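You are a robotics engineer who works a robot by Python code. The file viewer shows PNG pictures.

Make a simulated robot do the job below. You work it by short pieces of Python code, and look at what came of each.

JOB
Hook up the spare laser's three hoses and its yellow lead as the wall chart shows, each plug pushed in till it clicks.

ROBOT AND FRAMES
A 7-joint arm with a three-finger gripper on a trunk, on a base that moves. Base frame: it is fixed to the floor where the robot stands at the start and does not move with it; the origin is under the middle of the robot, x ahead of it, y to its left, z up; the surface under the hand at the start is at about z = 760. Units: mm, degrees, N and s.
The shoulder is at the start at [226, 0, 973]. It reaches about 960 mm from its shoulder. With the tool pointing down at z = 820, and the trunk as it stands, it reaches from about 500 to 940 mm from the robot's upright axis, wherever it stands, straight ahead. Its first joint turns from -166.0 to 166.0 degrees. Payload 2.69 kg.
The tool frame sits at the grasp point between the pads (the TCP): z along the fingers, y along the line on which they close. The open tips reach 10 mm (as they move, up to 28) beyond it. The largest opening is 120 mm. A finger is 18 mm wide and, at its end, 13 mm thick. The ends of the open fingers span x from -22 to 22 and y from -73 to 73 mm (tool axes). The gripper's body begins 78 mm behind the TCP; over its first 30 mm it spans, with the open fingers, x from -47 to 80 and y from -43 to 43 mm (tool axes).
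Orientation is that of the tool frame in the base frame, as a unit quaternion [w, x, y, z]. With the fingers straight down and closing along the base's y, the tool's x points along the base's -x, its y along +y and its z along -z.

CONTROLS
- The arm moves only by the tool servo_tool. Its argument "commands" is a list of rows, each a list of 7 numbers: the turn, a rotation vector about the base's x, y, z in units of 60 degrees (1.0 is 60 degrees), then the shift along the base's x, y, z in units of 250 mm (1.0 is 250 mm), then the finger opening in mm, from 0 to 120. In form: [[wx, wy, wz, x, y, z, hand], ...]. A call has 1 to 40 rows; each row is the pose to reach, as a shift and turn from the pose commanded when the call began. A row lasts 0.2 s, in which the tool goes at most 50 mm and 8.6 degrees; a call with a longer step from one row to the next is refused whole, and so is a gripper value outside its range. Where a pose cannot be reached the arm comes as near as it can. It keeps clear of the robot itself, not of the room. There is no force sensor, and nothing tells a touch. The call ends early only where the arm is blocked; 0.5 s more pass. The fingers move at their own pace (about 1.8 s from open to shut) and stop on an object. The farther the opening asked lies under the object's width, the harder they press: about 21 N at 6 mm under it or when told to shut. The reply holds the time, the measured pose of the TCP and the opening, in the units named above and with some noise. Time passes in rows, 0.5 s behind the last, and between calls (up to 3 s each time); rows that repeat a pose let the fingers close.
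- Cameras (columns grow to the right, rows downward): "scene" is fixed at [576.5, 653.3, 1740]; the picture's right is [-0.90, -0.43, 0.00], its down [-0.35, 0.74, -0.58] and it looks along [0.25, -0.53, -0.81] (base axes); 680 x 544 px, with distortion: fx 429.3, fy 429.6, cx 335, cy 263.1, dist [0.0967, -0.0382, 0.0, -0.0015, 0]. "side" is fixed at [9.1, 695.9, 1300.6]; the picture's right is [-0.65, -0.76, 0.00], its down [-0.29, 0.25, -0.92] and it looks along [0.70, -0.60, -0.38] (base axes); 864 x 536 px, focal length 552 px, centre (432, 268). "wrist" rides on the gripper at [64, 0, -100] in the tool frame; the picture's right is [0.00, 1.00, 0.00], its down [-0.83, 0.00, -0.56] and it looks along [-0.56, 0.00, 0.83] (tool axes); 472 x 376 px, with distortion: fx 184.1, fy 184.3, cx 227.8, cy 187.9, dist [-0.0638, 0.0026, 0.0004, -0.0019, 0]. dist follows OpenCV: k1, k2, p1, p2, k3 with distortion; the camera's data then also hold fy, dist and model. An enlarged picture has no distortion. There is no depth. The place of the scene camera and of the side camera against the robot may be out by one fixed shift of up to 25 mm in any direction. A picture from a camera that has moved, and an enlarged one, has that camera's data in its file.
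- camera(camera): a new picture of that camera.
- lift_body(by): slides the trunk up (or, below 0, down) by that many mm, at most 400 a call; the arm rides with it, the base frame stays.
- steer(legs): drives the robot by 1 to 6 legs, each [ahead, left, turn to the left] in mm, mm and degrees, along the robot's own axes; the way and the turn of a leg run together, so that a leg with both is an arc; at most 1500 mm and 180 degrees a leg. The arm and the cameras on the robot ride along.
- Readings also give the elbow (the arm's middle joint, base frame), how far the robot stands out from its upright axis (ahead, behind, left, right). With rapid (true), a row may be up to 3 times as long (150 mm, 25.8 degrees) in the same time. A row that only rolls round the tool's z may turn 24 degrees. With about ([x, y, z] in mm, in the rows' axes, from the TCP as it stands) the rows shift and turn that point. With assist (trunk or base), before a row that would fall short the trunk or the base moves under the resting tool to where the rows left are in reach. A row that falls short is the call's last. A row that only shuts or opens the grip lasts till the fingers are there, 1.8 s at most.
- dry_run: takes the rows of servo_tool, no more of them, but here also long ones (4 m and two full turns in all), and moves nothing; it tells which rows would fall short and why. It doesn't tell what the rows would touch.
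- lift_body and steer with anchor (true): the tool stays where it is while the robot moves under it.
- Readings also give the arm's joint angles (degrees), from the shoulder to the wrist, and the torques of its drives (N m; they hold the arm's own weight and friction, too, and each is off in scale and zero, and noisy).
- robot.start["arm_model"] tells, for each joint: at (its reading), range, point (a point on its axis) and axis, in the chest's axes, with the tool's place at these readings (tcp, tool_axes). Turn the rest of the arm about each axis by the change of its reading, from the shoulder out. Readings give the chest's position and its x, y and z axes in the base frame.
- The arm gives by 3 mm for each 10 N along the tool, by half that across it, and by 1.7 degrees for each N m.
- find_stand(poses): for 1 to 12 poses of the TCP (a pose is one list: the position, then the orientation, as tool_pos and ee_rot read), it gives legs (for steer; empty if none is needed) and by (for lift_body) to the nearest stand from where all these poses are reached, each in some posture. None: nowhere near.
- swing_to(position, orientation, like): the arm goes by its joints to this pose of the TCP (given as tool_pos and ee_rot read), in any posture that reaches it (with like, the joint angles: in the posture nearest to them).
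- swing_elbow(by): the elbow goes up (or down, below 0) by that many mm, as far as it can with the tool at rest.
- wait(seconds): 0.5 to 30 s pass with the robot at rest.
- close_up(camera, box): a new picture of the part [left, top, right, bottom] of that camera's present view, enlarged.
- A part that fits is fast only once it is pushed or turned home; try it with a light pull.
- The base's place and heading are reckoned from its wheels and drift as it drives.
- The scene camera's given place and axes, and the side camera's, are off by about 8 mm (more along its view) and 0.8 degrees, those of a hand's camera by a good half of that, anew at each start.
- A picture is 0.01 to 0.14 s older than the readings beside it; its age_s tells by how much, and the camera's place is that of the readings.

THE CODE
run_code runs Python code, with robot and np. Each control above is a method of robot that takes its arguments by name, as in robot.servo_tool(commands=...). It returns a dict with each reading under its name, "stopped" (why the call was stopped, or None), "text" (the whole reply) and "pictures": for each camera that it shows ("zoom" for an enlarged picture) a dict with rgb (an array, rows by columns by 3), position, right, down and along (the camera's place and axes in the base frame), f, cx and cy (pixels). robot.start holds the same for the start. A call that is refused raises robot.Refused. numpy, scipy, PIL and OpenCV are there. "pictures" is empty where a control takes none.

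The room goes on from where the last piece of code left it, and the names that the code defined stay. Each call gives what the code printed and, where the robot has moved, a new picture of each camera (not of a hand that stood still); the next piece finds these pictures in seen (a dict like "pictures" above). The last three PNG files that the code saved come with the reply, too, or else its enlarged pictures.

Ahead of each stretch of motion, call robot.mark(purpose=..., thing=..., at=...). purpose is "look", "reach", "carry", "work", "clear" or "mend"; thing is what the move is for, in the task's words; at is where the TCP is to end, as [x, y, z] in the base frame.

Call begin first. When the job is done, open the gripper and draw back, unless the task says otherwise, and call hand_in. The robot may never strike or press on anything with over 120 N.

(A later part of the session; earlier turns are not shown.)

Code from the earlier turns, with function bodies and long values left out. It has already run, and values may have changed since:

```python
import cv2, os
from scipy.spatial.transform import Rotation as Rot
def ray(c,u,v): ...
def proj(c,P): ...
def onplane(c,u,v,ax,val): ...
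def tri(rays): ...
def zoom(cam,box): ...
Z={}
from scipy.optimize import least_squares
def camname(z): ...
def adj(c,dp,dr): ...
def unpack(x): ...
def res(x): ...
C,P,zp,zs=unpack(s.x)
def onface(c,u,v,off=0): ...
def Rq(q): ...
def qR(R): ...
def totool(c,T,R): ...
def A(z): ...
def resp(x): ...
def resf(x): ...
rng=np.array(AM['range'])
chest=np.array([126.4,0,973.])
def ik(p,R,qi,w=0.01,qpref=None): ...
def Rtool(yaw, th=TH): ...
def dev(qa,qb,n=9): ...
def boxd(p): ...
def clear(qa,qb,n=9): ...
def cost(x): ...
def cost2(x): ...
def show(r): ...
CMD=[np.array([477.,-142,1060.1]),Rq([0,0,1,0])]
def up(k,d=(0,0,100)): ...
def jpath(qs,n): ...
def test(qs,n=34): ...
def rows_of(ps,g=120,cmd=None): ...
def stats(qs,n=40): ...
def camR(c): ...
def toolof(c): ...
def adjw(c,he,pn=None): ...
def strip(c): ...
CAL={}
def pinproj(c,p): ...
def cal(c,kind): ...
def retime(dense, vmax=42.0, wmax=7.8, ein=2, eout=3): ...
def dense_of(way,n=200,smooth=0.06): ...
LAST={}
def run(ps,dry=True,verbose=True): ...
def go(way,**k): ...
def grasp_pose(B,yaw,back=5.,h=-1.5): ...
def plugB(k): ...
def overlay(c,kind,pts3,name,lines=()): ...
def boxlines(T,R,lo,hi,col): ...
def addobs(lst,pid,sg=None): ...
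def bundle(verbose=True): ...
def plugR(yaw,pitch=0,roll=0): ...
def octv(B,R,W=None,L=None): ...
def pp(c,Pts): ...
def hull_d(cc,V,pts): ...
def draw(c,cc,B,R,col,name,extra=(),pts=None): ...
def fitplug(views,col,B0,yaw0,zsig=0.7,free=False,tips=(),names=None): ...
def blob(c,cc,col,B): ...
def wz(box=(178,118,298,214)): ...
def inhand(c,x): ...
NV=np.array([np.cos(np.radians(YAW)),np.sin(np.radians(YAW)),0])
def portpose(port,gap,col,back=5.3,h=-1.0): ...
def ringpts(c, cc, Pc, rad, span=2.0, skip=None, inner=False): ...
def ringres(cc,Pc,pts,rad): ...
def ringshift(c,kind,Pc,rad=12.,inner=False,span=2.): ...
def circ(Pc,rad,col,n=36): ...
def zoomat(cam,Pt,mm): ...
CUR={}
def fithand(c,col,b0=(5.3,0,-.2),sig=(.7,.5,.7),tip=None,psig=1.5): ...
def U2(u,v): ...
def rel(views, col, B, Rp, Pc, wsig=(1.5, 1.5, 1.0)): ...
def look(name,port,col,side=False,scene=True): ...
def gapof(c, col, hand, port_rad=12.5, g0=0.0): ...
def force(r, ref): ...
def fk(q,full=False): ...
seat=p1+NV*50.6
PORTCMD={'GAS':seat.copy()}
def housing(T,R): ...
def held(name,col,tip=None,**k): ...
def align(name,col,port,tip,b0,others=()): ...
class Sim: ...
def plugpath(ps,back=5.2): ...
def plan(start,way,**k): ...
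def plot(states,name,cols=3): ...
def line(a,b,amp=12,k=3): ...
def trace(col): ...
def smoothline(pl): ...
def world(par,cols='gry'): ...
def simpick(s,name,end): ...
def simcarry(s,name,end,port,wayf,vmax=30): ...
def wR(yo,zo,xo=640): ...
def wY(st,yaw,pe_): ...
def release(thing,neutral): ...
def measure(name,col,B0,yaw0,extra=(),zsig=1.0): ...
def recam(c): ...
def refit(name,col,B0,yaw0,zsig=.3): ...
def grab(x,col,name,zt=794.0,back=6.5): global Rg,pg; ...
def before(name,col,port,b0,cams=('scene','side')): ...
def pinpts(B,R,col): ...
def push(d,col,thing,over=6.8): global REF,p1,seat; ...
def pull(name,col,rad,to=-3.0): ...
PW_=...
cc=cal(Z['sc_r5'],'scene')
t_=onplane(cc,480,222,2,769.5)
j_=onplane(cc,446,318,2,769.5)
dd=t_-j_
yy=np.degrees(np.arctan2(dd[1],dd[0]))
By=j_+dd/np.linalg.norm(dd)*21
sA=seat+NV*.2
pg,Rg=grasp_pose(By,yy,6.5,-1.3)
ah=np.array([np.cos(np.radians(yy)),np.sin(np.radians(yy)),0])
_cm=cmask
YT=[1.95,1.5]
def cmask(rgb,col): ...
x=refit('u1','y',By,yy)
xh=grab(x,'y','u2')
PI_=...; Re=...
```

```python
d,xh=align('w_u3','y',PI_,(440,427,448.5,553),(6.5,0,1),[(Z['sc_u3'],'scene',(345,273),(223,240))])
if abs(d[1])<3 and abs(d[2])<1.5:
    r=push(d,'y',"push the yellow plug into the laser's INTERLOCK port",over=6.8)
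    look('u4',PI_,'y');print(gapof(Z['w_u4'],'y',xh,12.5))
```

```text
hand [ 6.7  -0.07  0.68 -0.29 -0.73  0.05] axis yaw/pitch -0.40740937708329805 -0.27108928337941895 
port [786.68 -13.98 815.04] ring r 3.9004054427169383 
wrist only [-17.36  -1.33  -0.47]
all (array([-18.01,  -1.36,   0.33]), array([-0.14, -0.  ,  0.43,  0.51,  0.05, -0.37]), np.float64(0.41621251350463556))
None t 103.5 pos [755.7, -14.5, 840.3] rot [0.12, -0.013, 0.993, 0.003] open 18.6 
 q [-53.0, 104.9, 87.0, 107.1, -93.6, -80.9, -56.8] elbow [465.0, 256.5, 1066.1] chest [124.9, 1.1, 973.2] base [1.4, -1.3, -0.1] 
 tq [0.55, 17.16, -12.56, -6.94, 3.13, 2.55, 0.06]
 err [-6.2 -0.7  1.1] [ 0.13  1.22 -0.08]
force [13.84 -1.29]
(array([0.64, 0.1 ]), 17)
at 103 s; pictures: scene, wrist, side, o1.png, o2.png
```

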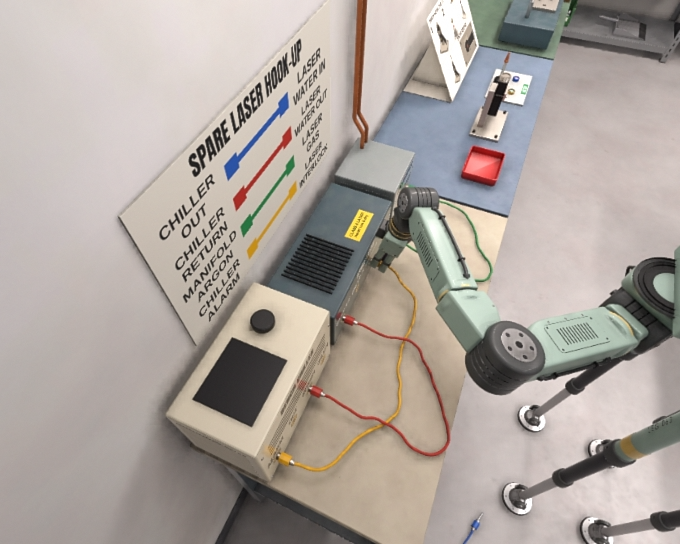

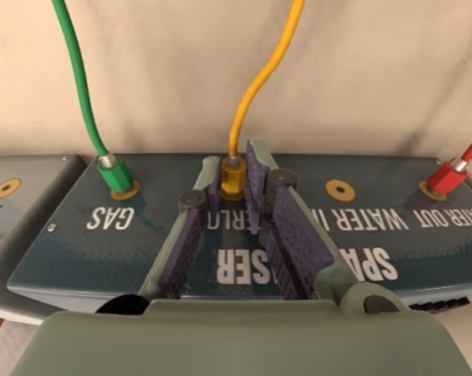

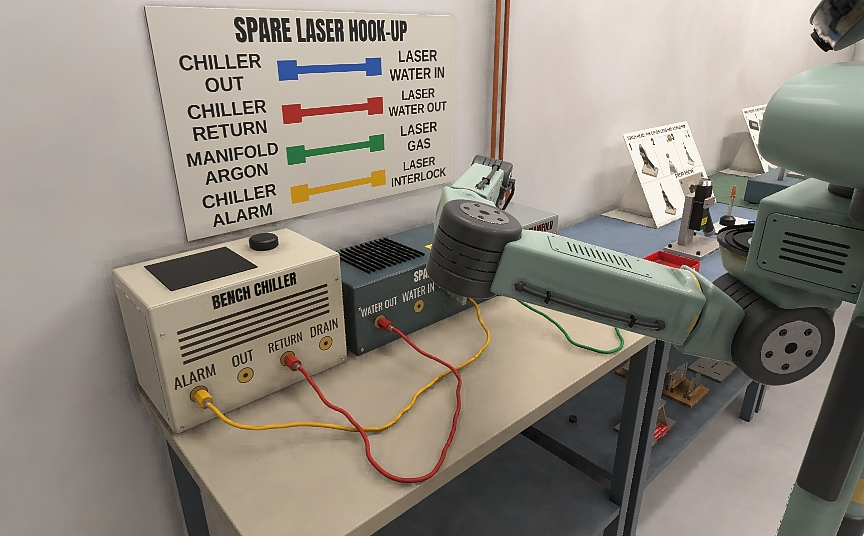

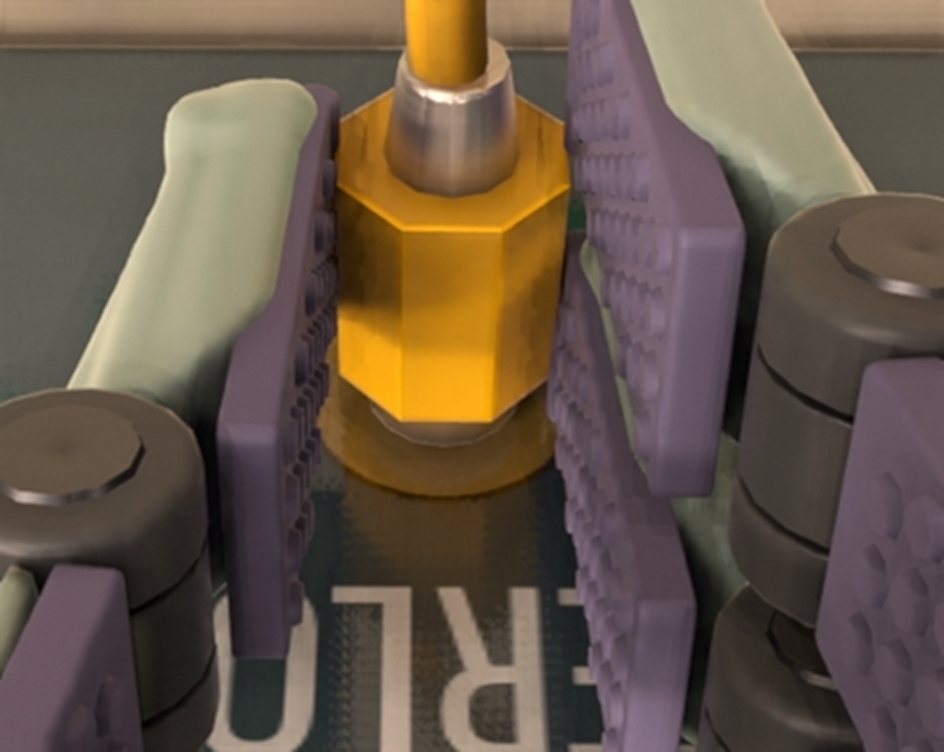

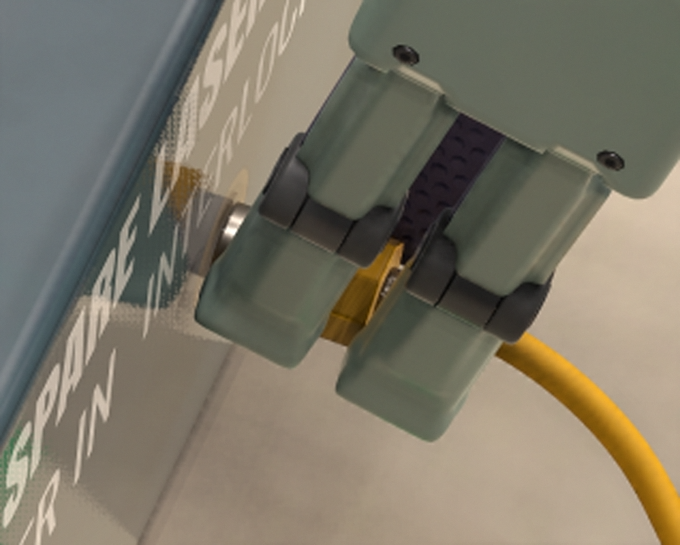

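```python
pull('u5','y',12.5,-3.2)
Z['sc_u5']=zoomat('scene',PI_-NV*22,110);draw(Z['sc_u5'],None,None,None,'y','o2.png')
```

```text
None t 104.3 pos [755.5, -14.7, 838.1] rot [0.136, -0.013, 0.991, 0.0] open 18.6 
 q [-54.1, 104.8, 86.6, 109.1, -91.9, -79.7, -58.0] elbow [455.4, 263.9, 1068.2] chest [126.6, -0.9, 974.7] base [1.7, -1.3, -0.1] 
 tq [-0.71, 14.77, -9.74, -0.02, -1.38, -1.19, -0.07]
 err [ 3.6 -0.6 -1.1] [-0.19 -0.63 -0.12]
force [-9.23  1.35]
gap (array([ 1.42, -0.23]), 18)
at 104 s; pictures: scene, wrist, side, o1.png, o2.png
```

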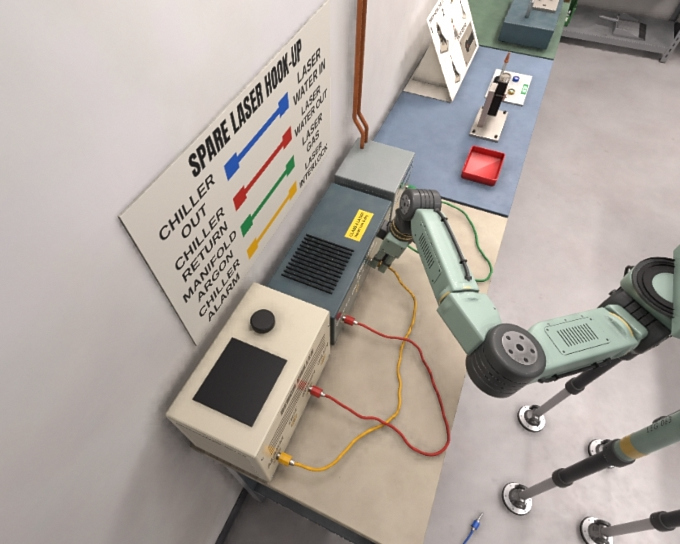

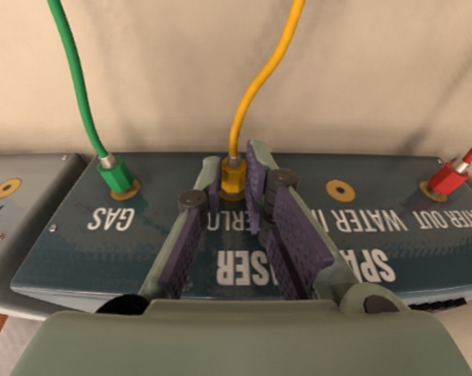

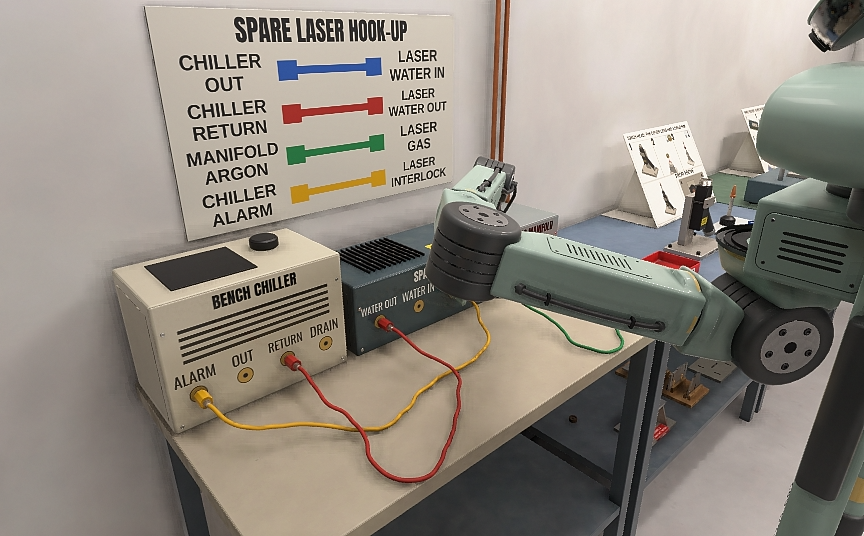

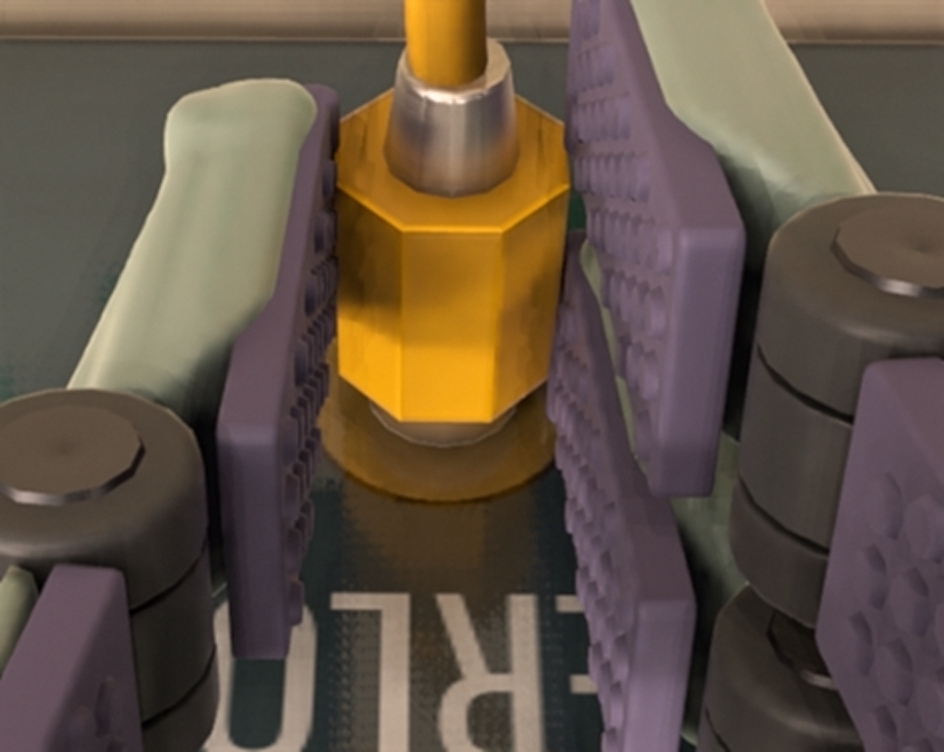

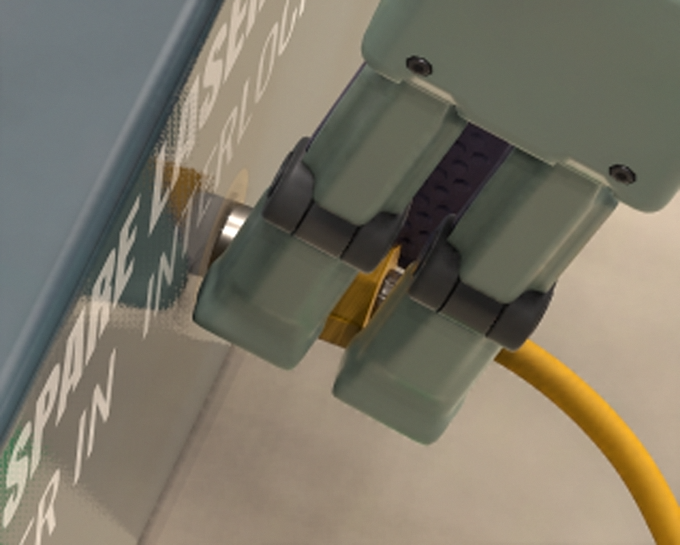

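```python
Z['sc_f1']=zoom('scene',[445,490,515,544]);cc=cal(Z['sc_f1'],'scene')
xb,c_=None,None;zp_=CAL['zp'];CAL['zp']=9.2
B0=onplane(cal(seen['scene'],'scene'),476,524,2,9.2)
xb,c_=fitplug([(Z['sc_f1'],'scene')],'b',B0,-100,zsig=.1);CAL['zp']=zp_;print(B0,xb,c_)
cc=cal(Z['sc_p1'],'scene');t_=onplane(cc,311,324,2,9.2);j_=onplane(cc,239,444,2,9.2);dd=t_-j_;yb=np.degrees(np.arctan2(dd[1],dd[0]));print(t_,j_,yb,np.linalg.norm(dd))
Bb=j_+dd/np.linalg.norm(dd)*21;pgb,Rgb=grasp_pose(Bb,yb,6.5,-1.3);print(pgb)
sA=seat+NV*.5;Re=CMD[1];ahb=dd/np.linalg.norm(dd)
hovb=pgb-ahb*25+[0,0,75+200]
wayb=[(sA+[-15,0,30],Re,32),(np.array([670,40,900.]),Rtool(-8),32),(np.array([480,240,905.]),Rtool(-40),34),(np.array([345,330,800.]),Rtool(-68),34),(np.array([260,330,560.]),Rtool(-92),34),(hovb,Rgb,34)]
ps=retime(dense_of(wayb),vmax=46);print(len(ps),robot.dry_run(commands=rows_of(ps))['text'])
q=np.array(LAST['r']['joint angles'])
for i,(p,R,g) in enumerate(ps):
    q,e=ik(p,R,q)
    if i%3==0 or i==len(ps)-1:print(i,p.round(0),q.round(0),round(e,1),fk(q,True)[2][3].round(0))
```

```text
[218.88 284.11   9.2 ] [ 219.95  286.99    9.2  -106.79    0.      0.14   18.4    21.9 ] 0.24055827043304262
[207.34 244.99   9.2 ] [225.29 306.3    9.2 ] -106.31527794452592 63.87865521192805
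[223.19 299.14  34.17]
27 would fall short: row 13, 14, 15, 16, 17, 18, 19, 20, 21, 22, 23, 24, 25, 26, 27 (row 13: the arm would meet the robot's body; short by 44.0 mm and 6.0 degrees; the last pose is in reach with the trunk moved by -350.0 mm; with assist the robot looks for a place from which the rows are in reach)
0 [748. -14. 854.] [-55. 106.  85. 109. -94. -81. -58.] 0.0 [ 455.  261. 1075.]
3 [664.  45. 900.] [ -72.  105.   73.  122. -101.  -85.  -44.] 0.0 [ 363.  319. 1075.]
6 [572. 145. 904.] [ -95.   95.   64.  129. -107.  -92.  -15.] 0.0 [ 229.  359. 1018.]
9 [476. 243. 905.] [-112.   85.   59.  127. -111. -104.   21.] 0.0 [120. 345. 957.]
12 [381. 316. 845.] [-126.   73.   63.  124. -105. -114.   58.] 0.0 [ 49. 303. 885.]
15 [310. 330. 732.] [-140.   65.   78.  125.  -91. -114.   91.] 0.0 [ -4. 238. 828.]
18 [269. 330. 602.] [-150.   61.   98.  120.  -75. -106.  116.] 0.0 [-27. 185. 793.]
21 [245. 329. 468.] [-153.   57.  113.  108.  -63.  -92.  134.] 0.0 [-21. 165. 767.]
24 [231. 324. 343.] [-149.   51.  121.   91.  -56.  -79.  146.] 0.0 [ 10. 164. 734.]
26 [230. 323. 309.] [-147.   49.  122.   85.  -55.  -76.  149.] 0.0 [ 25. 166. 722.]
at 104 s; pictures: scene, wrist, side, f0.png
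```

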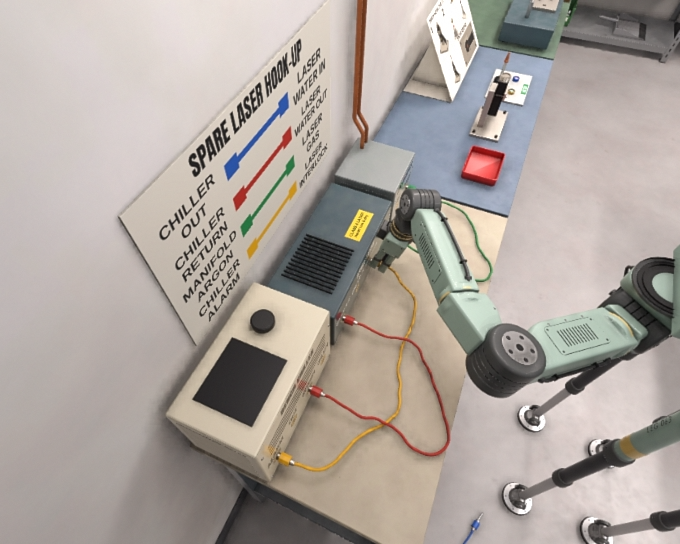

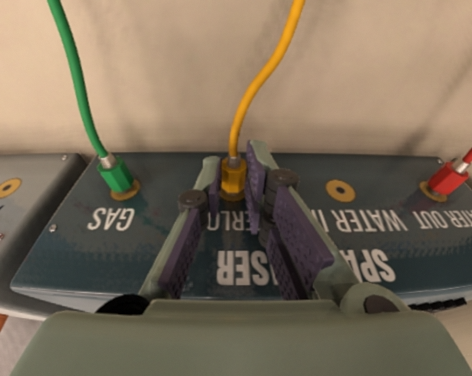

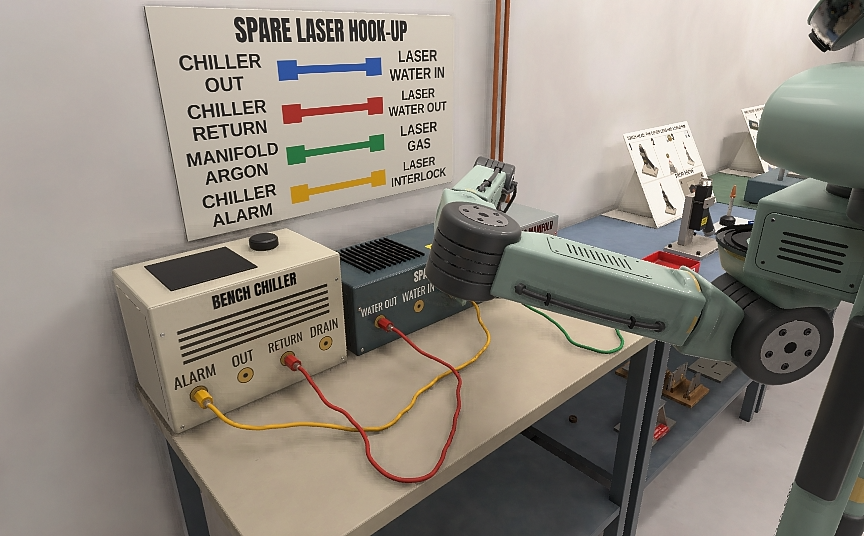

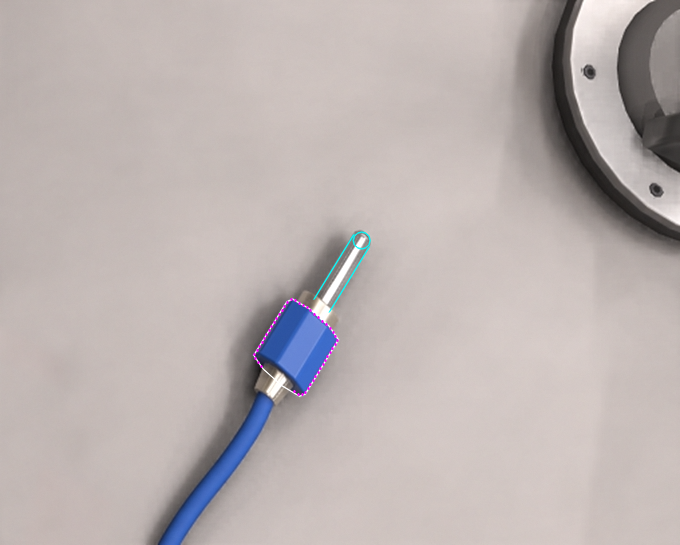

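```python
chest0=chest.copy()
def swivels(p,R,lab):
    q,e=ik(p,R,np.array([-120,80,90,100,-90,-80,120.]));print(lab)
    for ez in (0,60,120,170,220,260,300):
        def f(q):
            a,b,J=fk(q,True);mid=(J[1]+J[5])/2;return np.r_[(a-p),np.degrees(Rot.from_matrix(b@R.T).as_rotvec())*3,(J[3][2]-mid[2]-ez)*.2]
        s=least_squares(f,np.clip(q,rng[:,0]+.1,rng[:,1]-.1),bounds=(rng[:,0],rng[:,1]));q=s.x
        if np.linalg.norm(s.fun)<2:print('  ',ez,q.round(0),'elbow rel chest',(fk(q,True)[2][3]-chest+[126,0,0]).round(0))
for dz,bx,by in [(-350,0,0),(-450,0,0),(-550,0,0),(-350,-200,-50),(-450,-200,-50)]:
    chest=chest0+[bx,by,dz];swivels(pgb,Rgb,str((dz,bx,by)))
chest=chest0.copy()
print(robot.find_stand(poses=[pgb.tolist()+qR(Rgb)])['text'])
Z['s_body']=zoom('side',[600,0,864,536]);
```

```text
(-350, 0, 0)
   0 [-148.   63.  128.  102.  -63.  -74.  138.] elbow rel chest [ -24.  189. -181.]
   60 [-137.   75.  136.  102.  -73.  -60.  132.] elbow rel chest [  -7.  249. -121.]
   120 [-125.   84.  147.  102.  -83.  -45.  128.] elbow rel chest [ 40. 303. -65.]
(-450, 0, 0)
   0 [-151.   72.  122.  116.  -70.  -82.  134.] elbow rel chest [ -53.  190. -131.]
   60 [-143.   82.  128.  116.  -77.  -70.  130.] elbow rel chest [-41. 233. -71.]
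   120 [-134.   92.  136.  116.  -84.  -56.  127.] elbow rel chest [ -8. 276. -11.]
   170 [-123.  101.  146.  116.  -93.  -42.  127.] elbow rel chest [ 45. 311.  39.]
(-550, 0, 0)
   0 [-153.   79.  112.  125.  -80.  -89.  130.] elbow rel chest [-71. 191. -81.]
   60 [-148.   89.  117.  125.  -85.  -78.  129.] elbow rel chest [-62. 218. -21.]
   120 [-142.   99.  124.  125.  -91.  -66.  129.] elbow rel chest [-38. 244.  39.]
   170 [-135.  108.  131.  125.  -97.  -55.  130.] elbow rel chest [ -4. 265.  89.]
   220 [-125.  117.  142.  125. -106.  -42.  133.] elbow rel chest [ 53. 285. 139.]
(-350, -200, -50)
   0 [-111.   63.  118.   83.  -76.  -71.  126.] elbow rel chest [ 145.  303. -181.]
   60 [-102.   74.  130.   83.  -91.  -57.  124.] elbow rel chest [ 179.  338. -121.]
   120 [ -90.   85.  147.   83. -113.  -41.  129.] elbow rel chest [246. 356. -61.]
(-450, -200, -50)
   0 [-115.   71.  113.   97.  -81.  -78.  120.] elbow rel chest [ 115.  318. -131.]
   60 [-109.   82.  122.   97.  -91.  -66.  119.] elbow rel chest [139. 344. -71.]
   120 [-101.   92.  134.   97. -104.  -53.  121.] elbow rel chest [184. 359. -11.]
   170 [ -90.  101.  147.   97. -121.  -40.  128.] elbow rel chest [243. 359.  38.]
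legs: [[-150.0, 0.0, 0.0]]
by: -300.0
at 104 s; pictures: scene, wrist, side, 294_zoom.png
```

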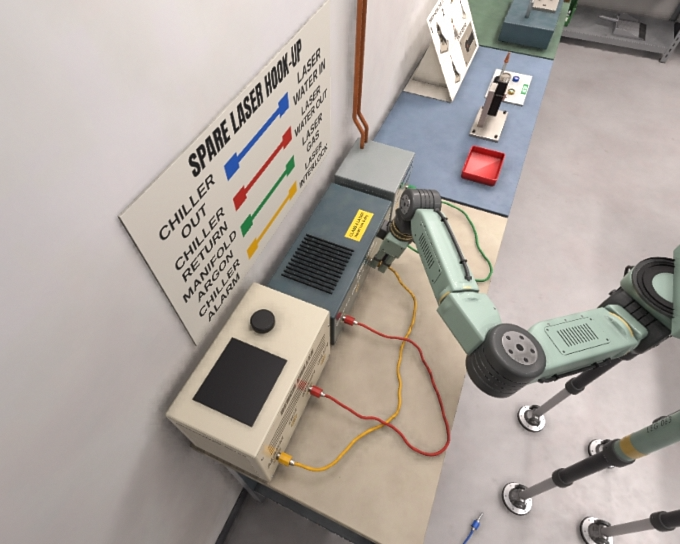

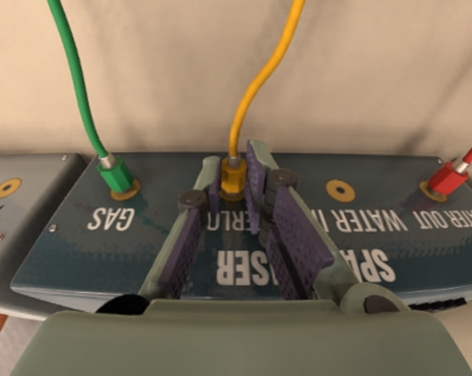

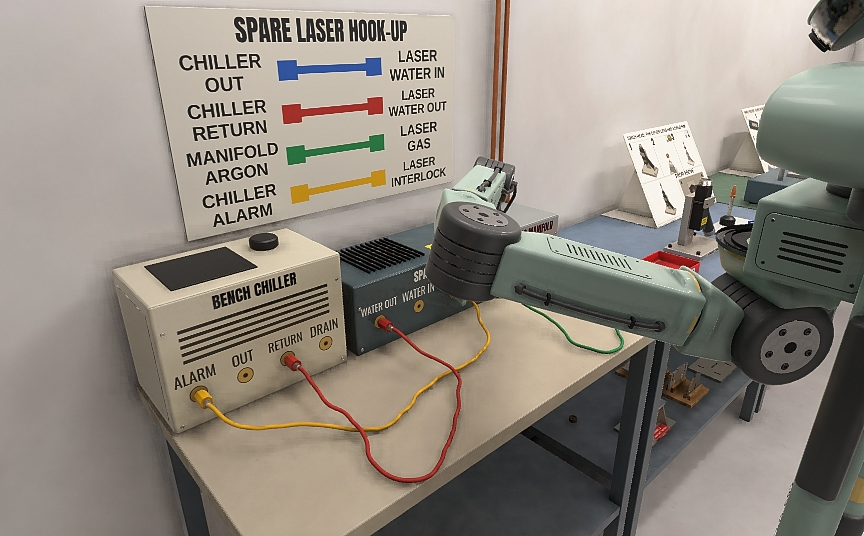

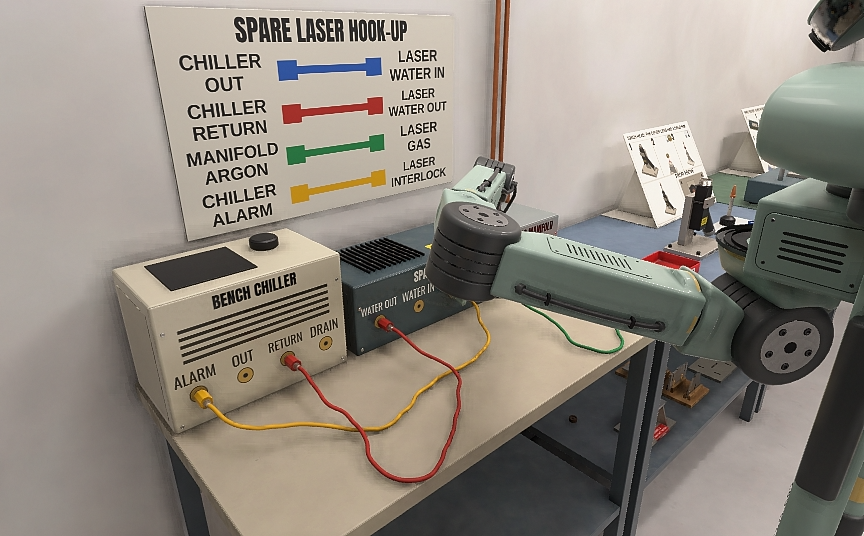

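```python
HD=35.;BX=np.array([-110.,0,0]);RB=Rot.from_euler('z',HD,degrees=True).as_matrix()
def torel(p,R,dz=0): return RB.T@(np.array(p)-BX)-[0,0,dz],RB.T@R
hovb=pgb-ahb*22+[0,0,70]
p_rel,R_rel=torel(hovb+[0,0,0],Rgb,-400);print(p_rel)
top=np.array([p_rel[0]+50,p_rel[1]+10,890.])
wayb=[(sA+[-15,0,30],Re,32),(np.array([665,15,895.]),Rtool(-25),32),(np.array([570,55,895.]),Rtool(-90),34),(top,Rtool(yb-HD+12),34)]
ps1=retime(dense_of(wayb),vmax=42,wmax=8.3)
tail=[(top*(1-w)+p_rel*w,Rtool(yb-HD+12*(1-w)),34) for w in(.25,.5,.75,1)]+[(*torel(pgb,Rgb,-400),34)]
print(len(ps1),robot.dry_run(commands=rows_of(ps1+tail))['text'])
q=np.array(LAST['r']['joint angles'])
for i,(p,R,g) in enumerate(ps1+tail):
    q,e=ik(p,R,q)
    if i%4==0 or i>=len(ps1)-1:print(i,p.round(0),q.round(0),round(e,1),fk(q,True)[2][3].round(0))
```

```text
[461.69  67.68 504.17]
20 every row is in reach
0 [749. -14. 852.] [-55. 106.  85. 109. -94. -81. -58.] 0.0 [ 455.  261. 1074.]
4 [670.  13. 895.] [ -68.  103.   73.  121. -102.  -85.  -33.] 0.0 [ 387.  311. 1065.]
8 [618.  35. 895.] [ -76.   95.   68.  125. -108.  -90.    1.] 0.0 [ 347.  338. 1019.]
12 [576.  53. 895.] [ -78.   89.   64.  125. -114.  -99.   33.] 0.0 [332. 346. 983.]
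16 [529.  71. 892.] [ -79.   84.   61.  127. -118. -110.   62.] 0.0 [325. 347. 954.]
19 [512.  78. 890.] [ -79.   83.   60.  129. -119. -114.   72.] 0.0 [324. 347. 943.]
20 [499.  75. 794.] [ -85.   74.   74.  135. -105. -111.   78.] 0.0 [293. 343. 880.]
21 [487.  73. 697.] [ -91.   68.   91.  137.  -90. -105.   87.] 0.0 [255. 334. 837.]
22 [474.  70. 601.] [-96.  65. 108. 134. -75. -97.  96.] 0.0 [228. 324. 812.]
23 [462.  68. 504.] [-97.  62. 122. 127. -64. -88. 103.] 0.0 [218. 312. 790.]
24 [445.  54. 434.] [-98.  59. 131. 120. -57. -80. 104.] 0.0 [213. 297. 767.]
at 104 s; pictures: scene, wrist, side
```

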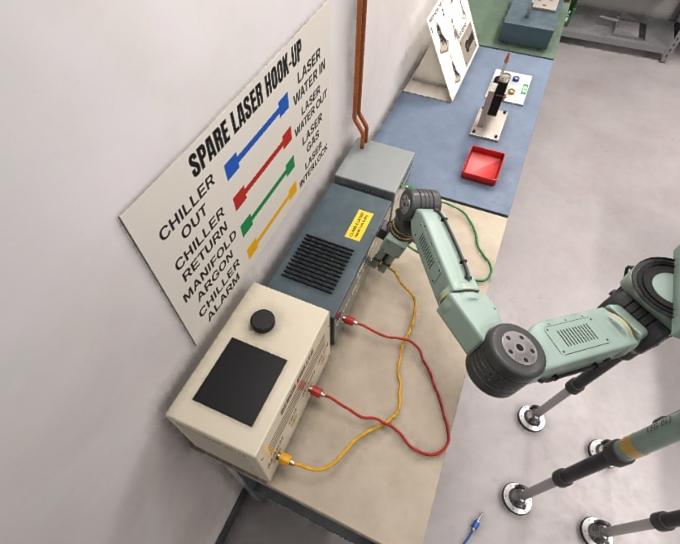

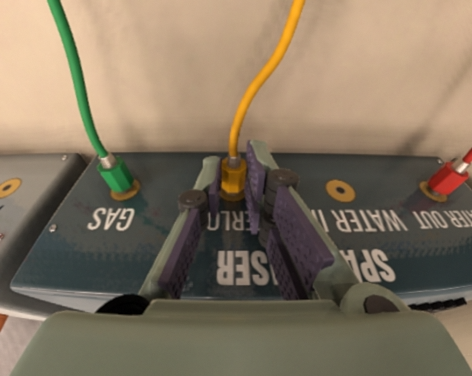

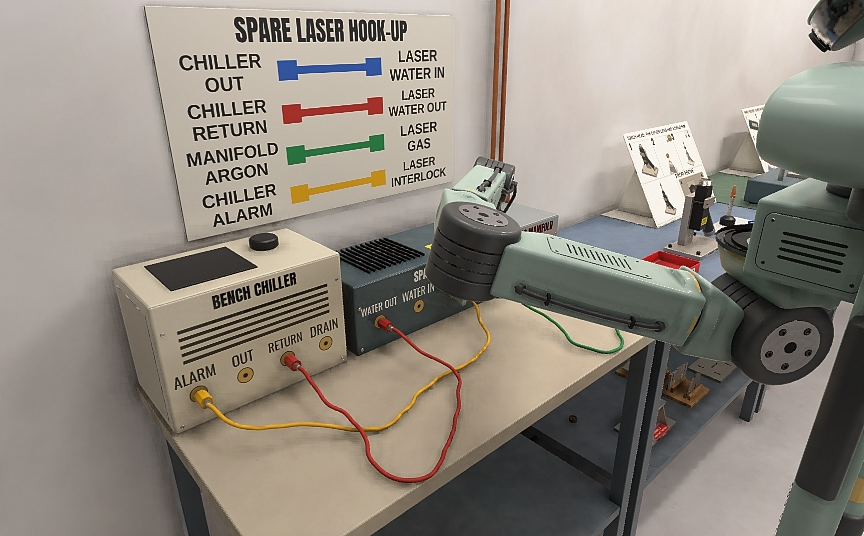

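```python
PORTCMD['INTER']=sA.copy()
release('yellow plug in the INTERLOCK port',sA)
robot.mark(purpose='mend',thing='fetch the blue hose that fell on the floor',at=pgb.round(0).tolist())
ps1=retime(dense_of(wayb),vmax=42,wmax=8.3);r=run(ps1)
for i,(nm,pt) in enumerate([('INTER',PI_),('GAS',P['GAS']),('WOUT',PW_)]):
    CUR['scene']=robot.camera(camera='scene')['pictures']['scene'];Z['fin_'+nm]=zoomat('scene',pt-NV*15,80);draw(Z['fin_'+nm],None,None,None,'y',f'o{i+1}.png')
CUR.clear()
b0=np.array(r['robot x, y, heading']);CMDprev=(CMD[0].copy(),CMD[1].copy())
r=robot.steer(legs=[[-107,34,35]]);show(r);print(r['text'])
```

```text
None t 109.4 pos [511.0, 77.2, 890.2] rot [0.054, 0.897, 0.423, -0.116] open 32.8 
 q [-85.7, 95.9, 68.0, 128.8, -123.8, -100.8, 79.7] elbow [284.9, 353.3, 1027.0] chest [126.5, -0.6, 973.6] base [1.4, -1.3, -0.1] 
 tq [-0.03, 13.09, -8.59, -2.88, -0.47, 0.07, 0.01]
 err [-0.7 -0.5  0.2] [ 0.28 -0.13 -0.2 ]
None t 111.6 pos [266.4, 353.2, 889.0] rot [0.087, 0.729, 0.673, -0.095] open 32.8 
 q [-85.7, 95.9, 68.0, 128.8, -123.8, -100.8, 79.6] elbow [-74.8, 455.1, 1024.7] chest [-7.2, 71.6, 973.2] base [-107.2, -2.6, 34.5] 
 tq [0.17, 13.26, -8.34, -2.98, -0.39, 0.02, -0.02]
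time_s: 111.6
tool_pos: [266.4, 353.2, 889.0]
ee_rot: [0.087, 0.729, 0.673, -0.095]
opening: 32.8
joint angles: [-85.7, 95.9, 68.0, 128.8, -123.8, -100.8, 79.6]
joint torques: [0.17, 13.26, -8.34, -2.98, -0.39, 0.02, -0.02]
elbow: [-74.8, 455.1, 1024.7]
trunk travel left (down, up): [-551.0, 62.0]
robot x, y, heading: [-107.2, -2.6, 34.5]
stands out: [606.0, 306.0, 422.0, 306.0]
chest position: [-7.2, 71.6, 973.2]
chest axes: [[0.824, 0.5665, -0.0003], [-0.5665, 0.824, 0.0002], [0.0003, 0.0, 1.0]]
at 112 s; pictures: scene, wrist, side, o1.png, o2.png, o3.png
```

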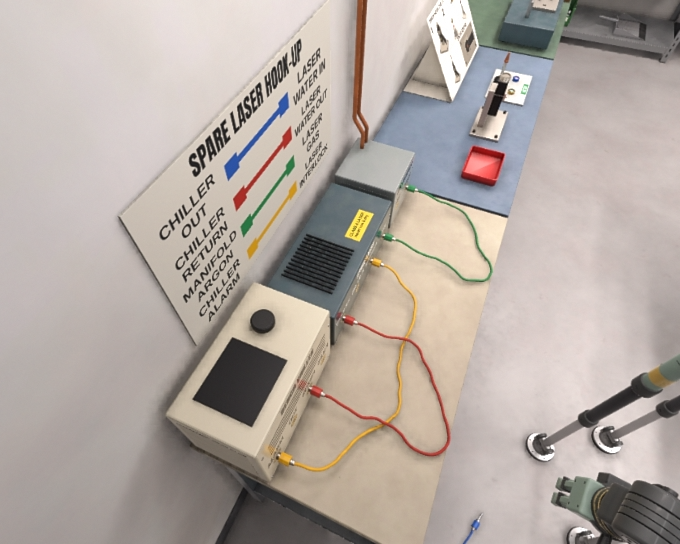

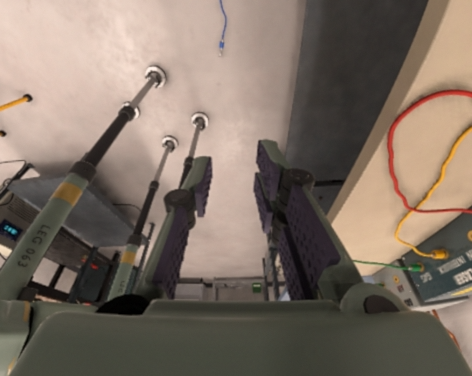

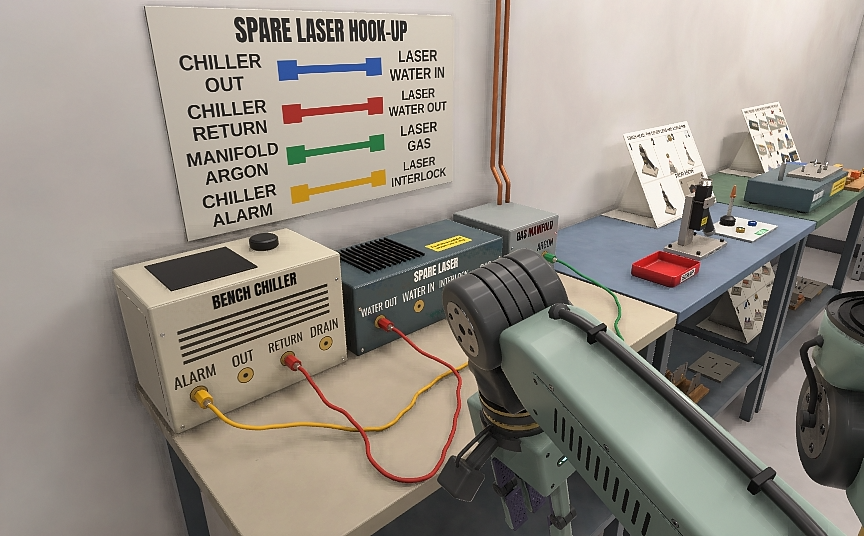

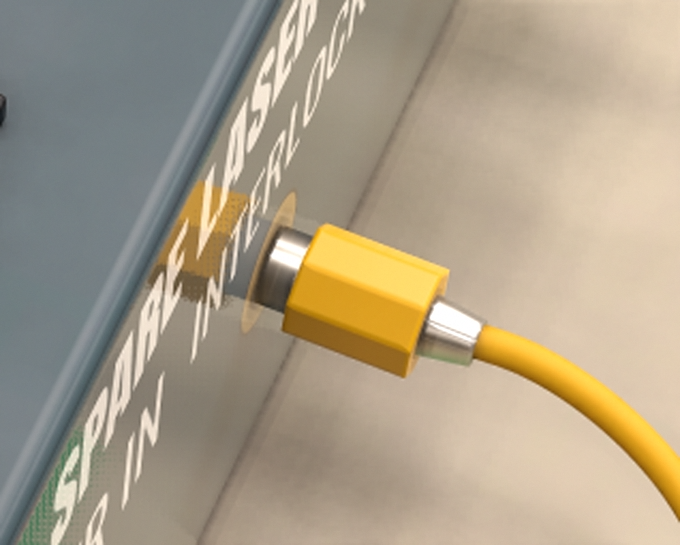

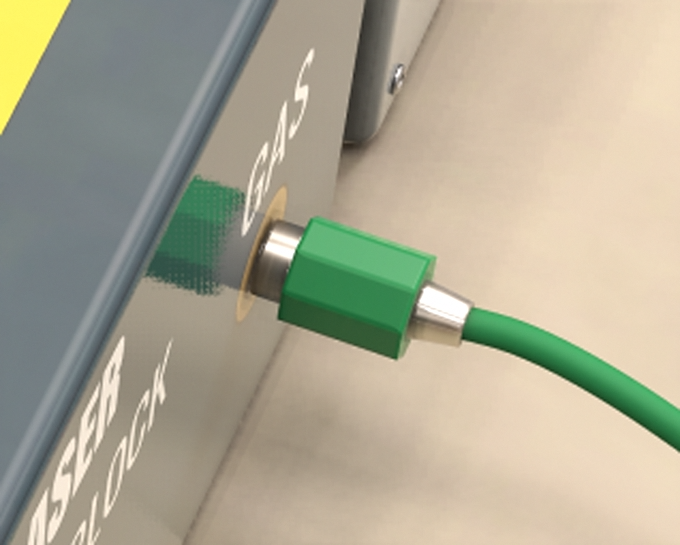

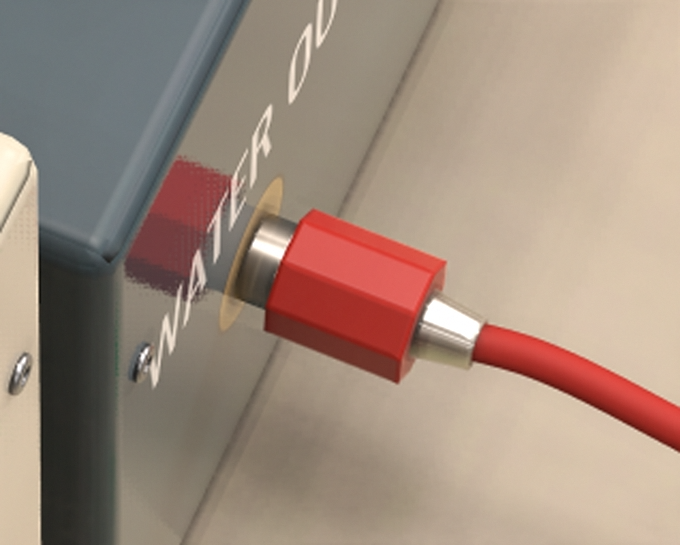

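```python
b1=np.array(r['robot x, y, heading']);Rz=Rot.from_euler('z',b1[2]-b0[2],degrees=True).as_matrix()
CMD[0]=np.r_[b1[:2],0]+Rz@(CMDprev[0]-np.r_[b0[:2],0]);CMD[1]=Rz@CMDprev[1]
def cmp(r):print('meas-cmd',(np.array(r['tool_pos'])-CMD[0]).round(1),np.degrees(Rot.from_matrix(Rq(r['ee_rot'])@CMD[1].T).as_rotvec()).round(2))
cmp(r);T,R=toolof(seen['wrist']);print(T-CMD[0],np.degrees(Rot.from_matrix(R@CMD[1].T).as_rotvec()))
print('blue by hand camera',onplane(cal(seen['wrist'],'wrist'),221.5,44,2,9))
Z['w_d1']=recam(zoom('wrist',[370,150,472,290]))
r=robot.lift_body(by=-400);show(r);CMD[0]=CMD[0]+[0,0,-400];cmp(r);LAST['r']=r
if not r['stopped']:
    r=go([(hovb*.7+CMD[0]*.3+[0,0,20],Rtool(yb+2),34),(hovb,Rgb,34)],vmax=40)
```

```text
meas-cmd [-1.6  1.  -1. ] [0.21 0.04 0.13]
[-1.09  1.84 -0.8 ] [0.18 0.08 0.16]
blue by hand camera [221.75 286.82   9.  ]
None t 117.0 pos [267.3, 353.5, 490.5] rot [0.087, 0.729, 0.673, -0.095] open 32.8 
 q [-85.7, 95.9, 68.0, 128.8, -123.8, -100.8, 79.6] elbow [-75.0, 450.9, 626.8] chest [-6.1, 70.4, 575.6] base [-107.5, -2.6, 34.5] 
 tq [0.18, 12.04, -8.0, -2.67, -0.29, 0.18, 0.06]
meas-cmd [-0.7  1.3  0.5] [0.21 0.04 0.13]
None t 120.1 pos [227.8, 322.4, 102.6] rot [0.077, 0.792, 0.596, -0.103] open 32.8 
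 q [-90.0, 73.7, 125.6, 126.2, -69.9, -74.9, 98.0] elbow [-93.0, 421.2, 450.5] chest [-5.9, 71.5, 573.7] base [-107.5, -2.6, 34.5] 
 tq [-0.31, 11.69, -7.6, 4.59, -0.51, -0.07, 0.01]
 err [-1.6  2.1 -1.6] [ 0.22 -0.02  0.23]
at 120 s; pictures: scene, wrist, side, 310_zoom.png
```

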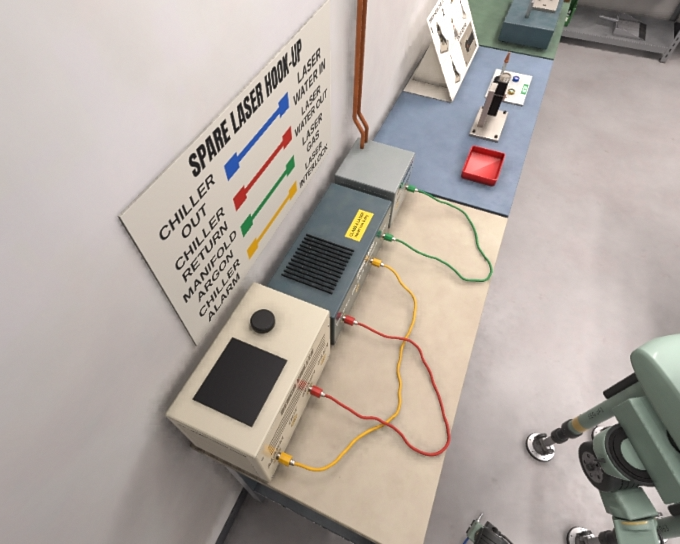

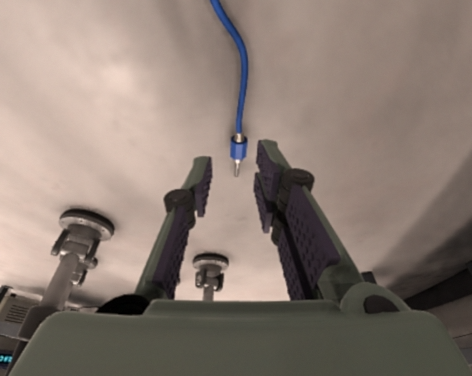

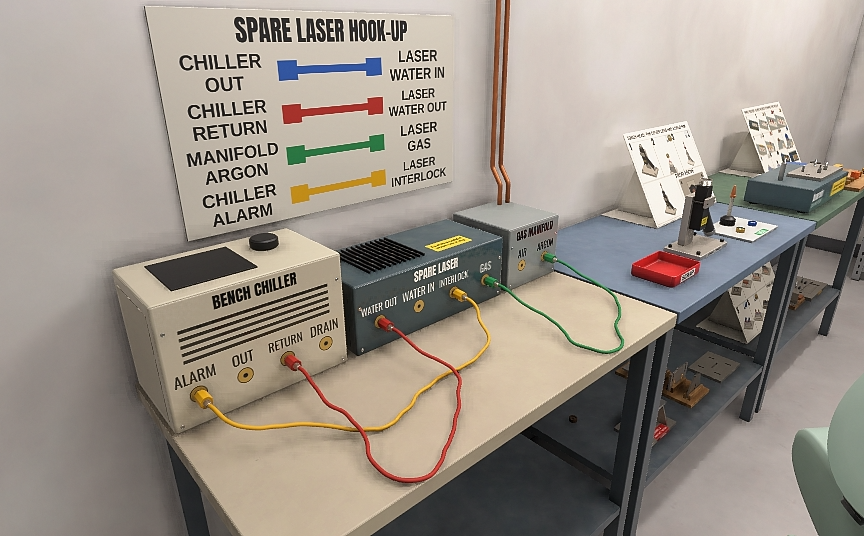

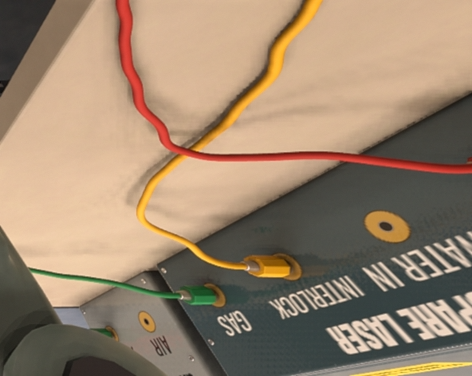

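```python
CMD[0]=CMD[0]+[-.7,1.4,-.3];CMD[1]=Rot.from_euler('z',.15,degrees=True).as_matrix()@CMD[1]
CAL['zp']=9.2
x=measure('v1','b',Bb,yb,zsig=10);xs=refit('v1','b',Bb,yb,zsig=10);x=refit('v1','b',Bb,yb)
```

```text
plug [ 223.27  282.46    7.54 -107.11   -0.02   -0.03] cost 0.4 in hand (array([ 31.92,   7.13, -69.25]), np.float64(-1.0579108227042897), np.float64(0.026466948423711962)) meas-cmd [-1.44  0.13 -0.77]
refit [ 224.67  282.24    8.34 -107.22   -0.02   -0.02] 0.3
refit [ 224.79  282.86    9.16 -107.11   -0.05    0.34] 0.5
at 120 s; pictures: f0.png
```

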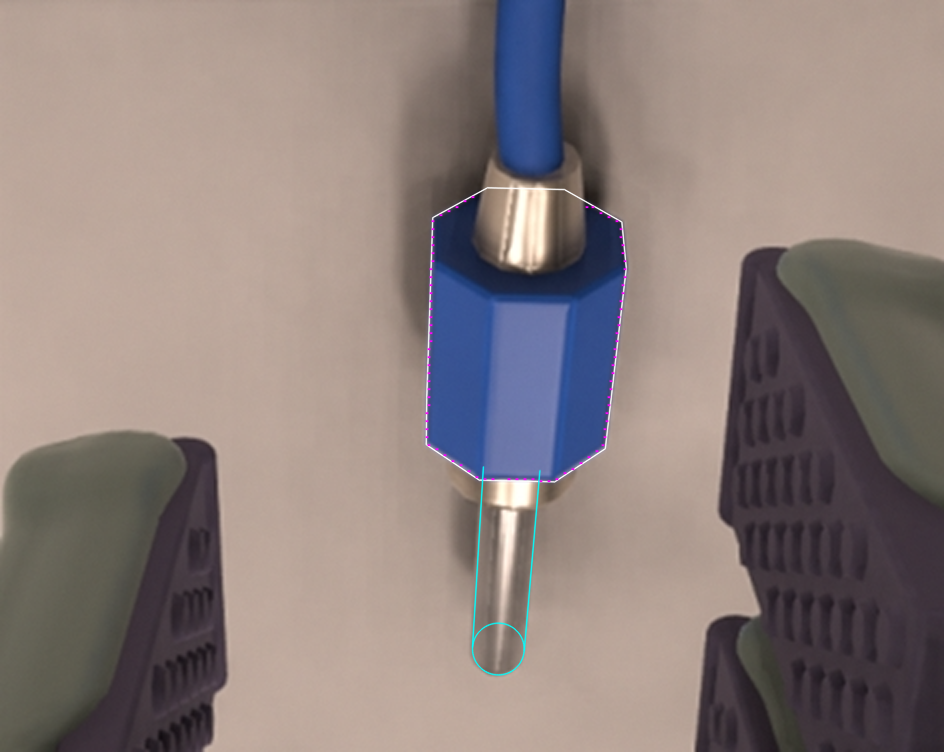

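```python
xh=grab(x,'b','v2',zt=33.9,back=6.3);CAL['zp']=769.0
```

```text
None t 122.4 pos [228.3, 295.4, 34.3] rot [0.077, 0.797, 0.59, -0.104] open 18.9 
 q [-84.0, 71.1, 135.2, 119.8, -63.8, -65.4, 94.8] elbow [-60.0, 433.2, 435.4] chest [-7.3, 71.1, 575.6] base [-107.5, -2.6, 34.5] 
 tq [0.18, 11.57, -6.64, 4.81, -0.42, 0.03, 0.04]
 err [-0.4 -0.2  0.4] [ 0.12 -0.04  0.14]
[ 3.55  0.03  2.6   0.4  -5.91  0.11]
at 122 s; pictures: scene, wrist, side, o1.png
```

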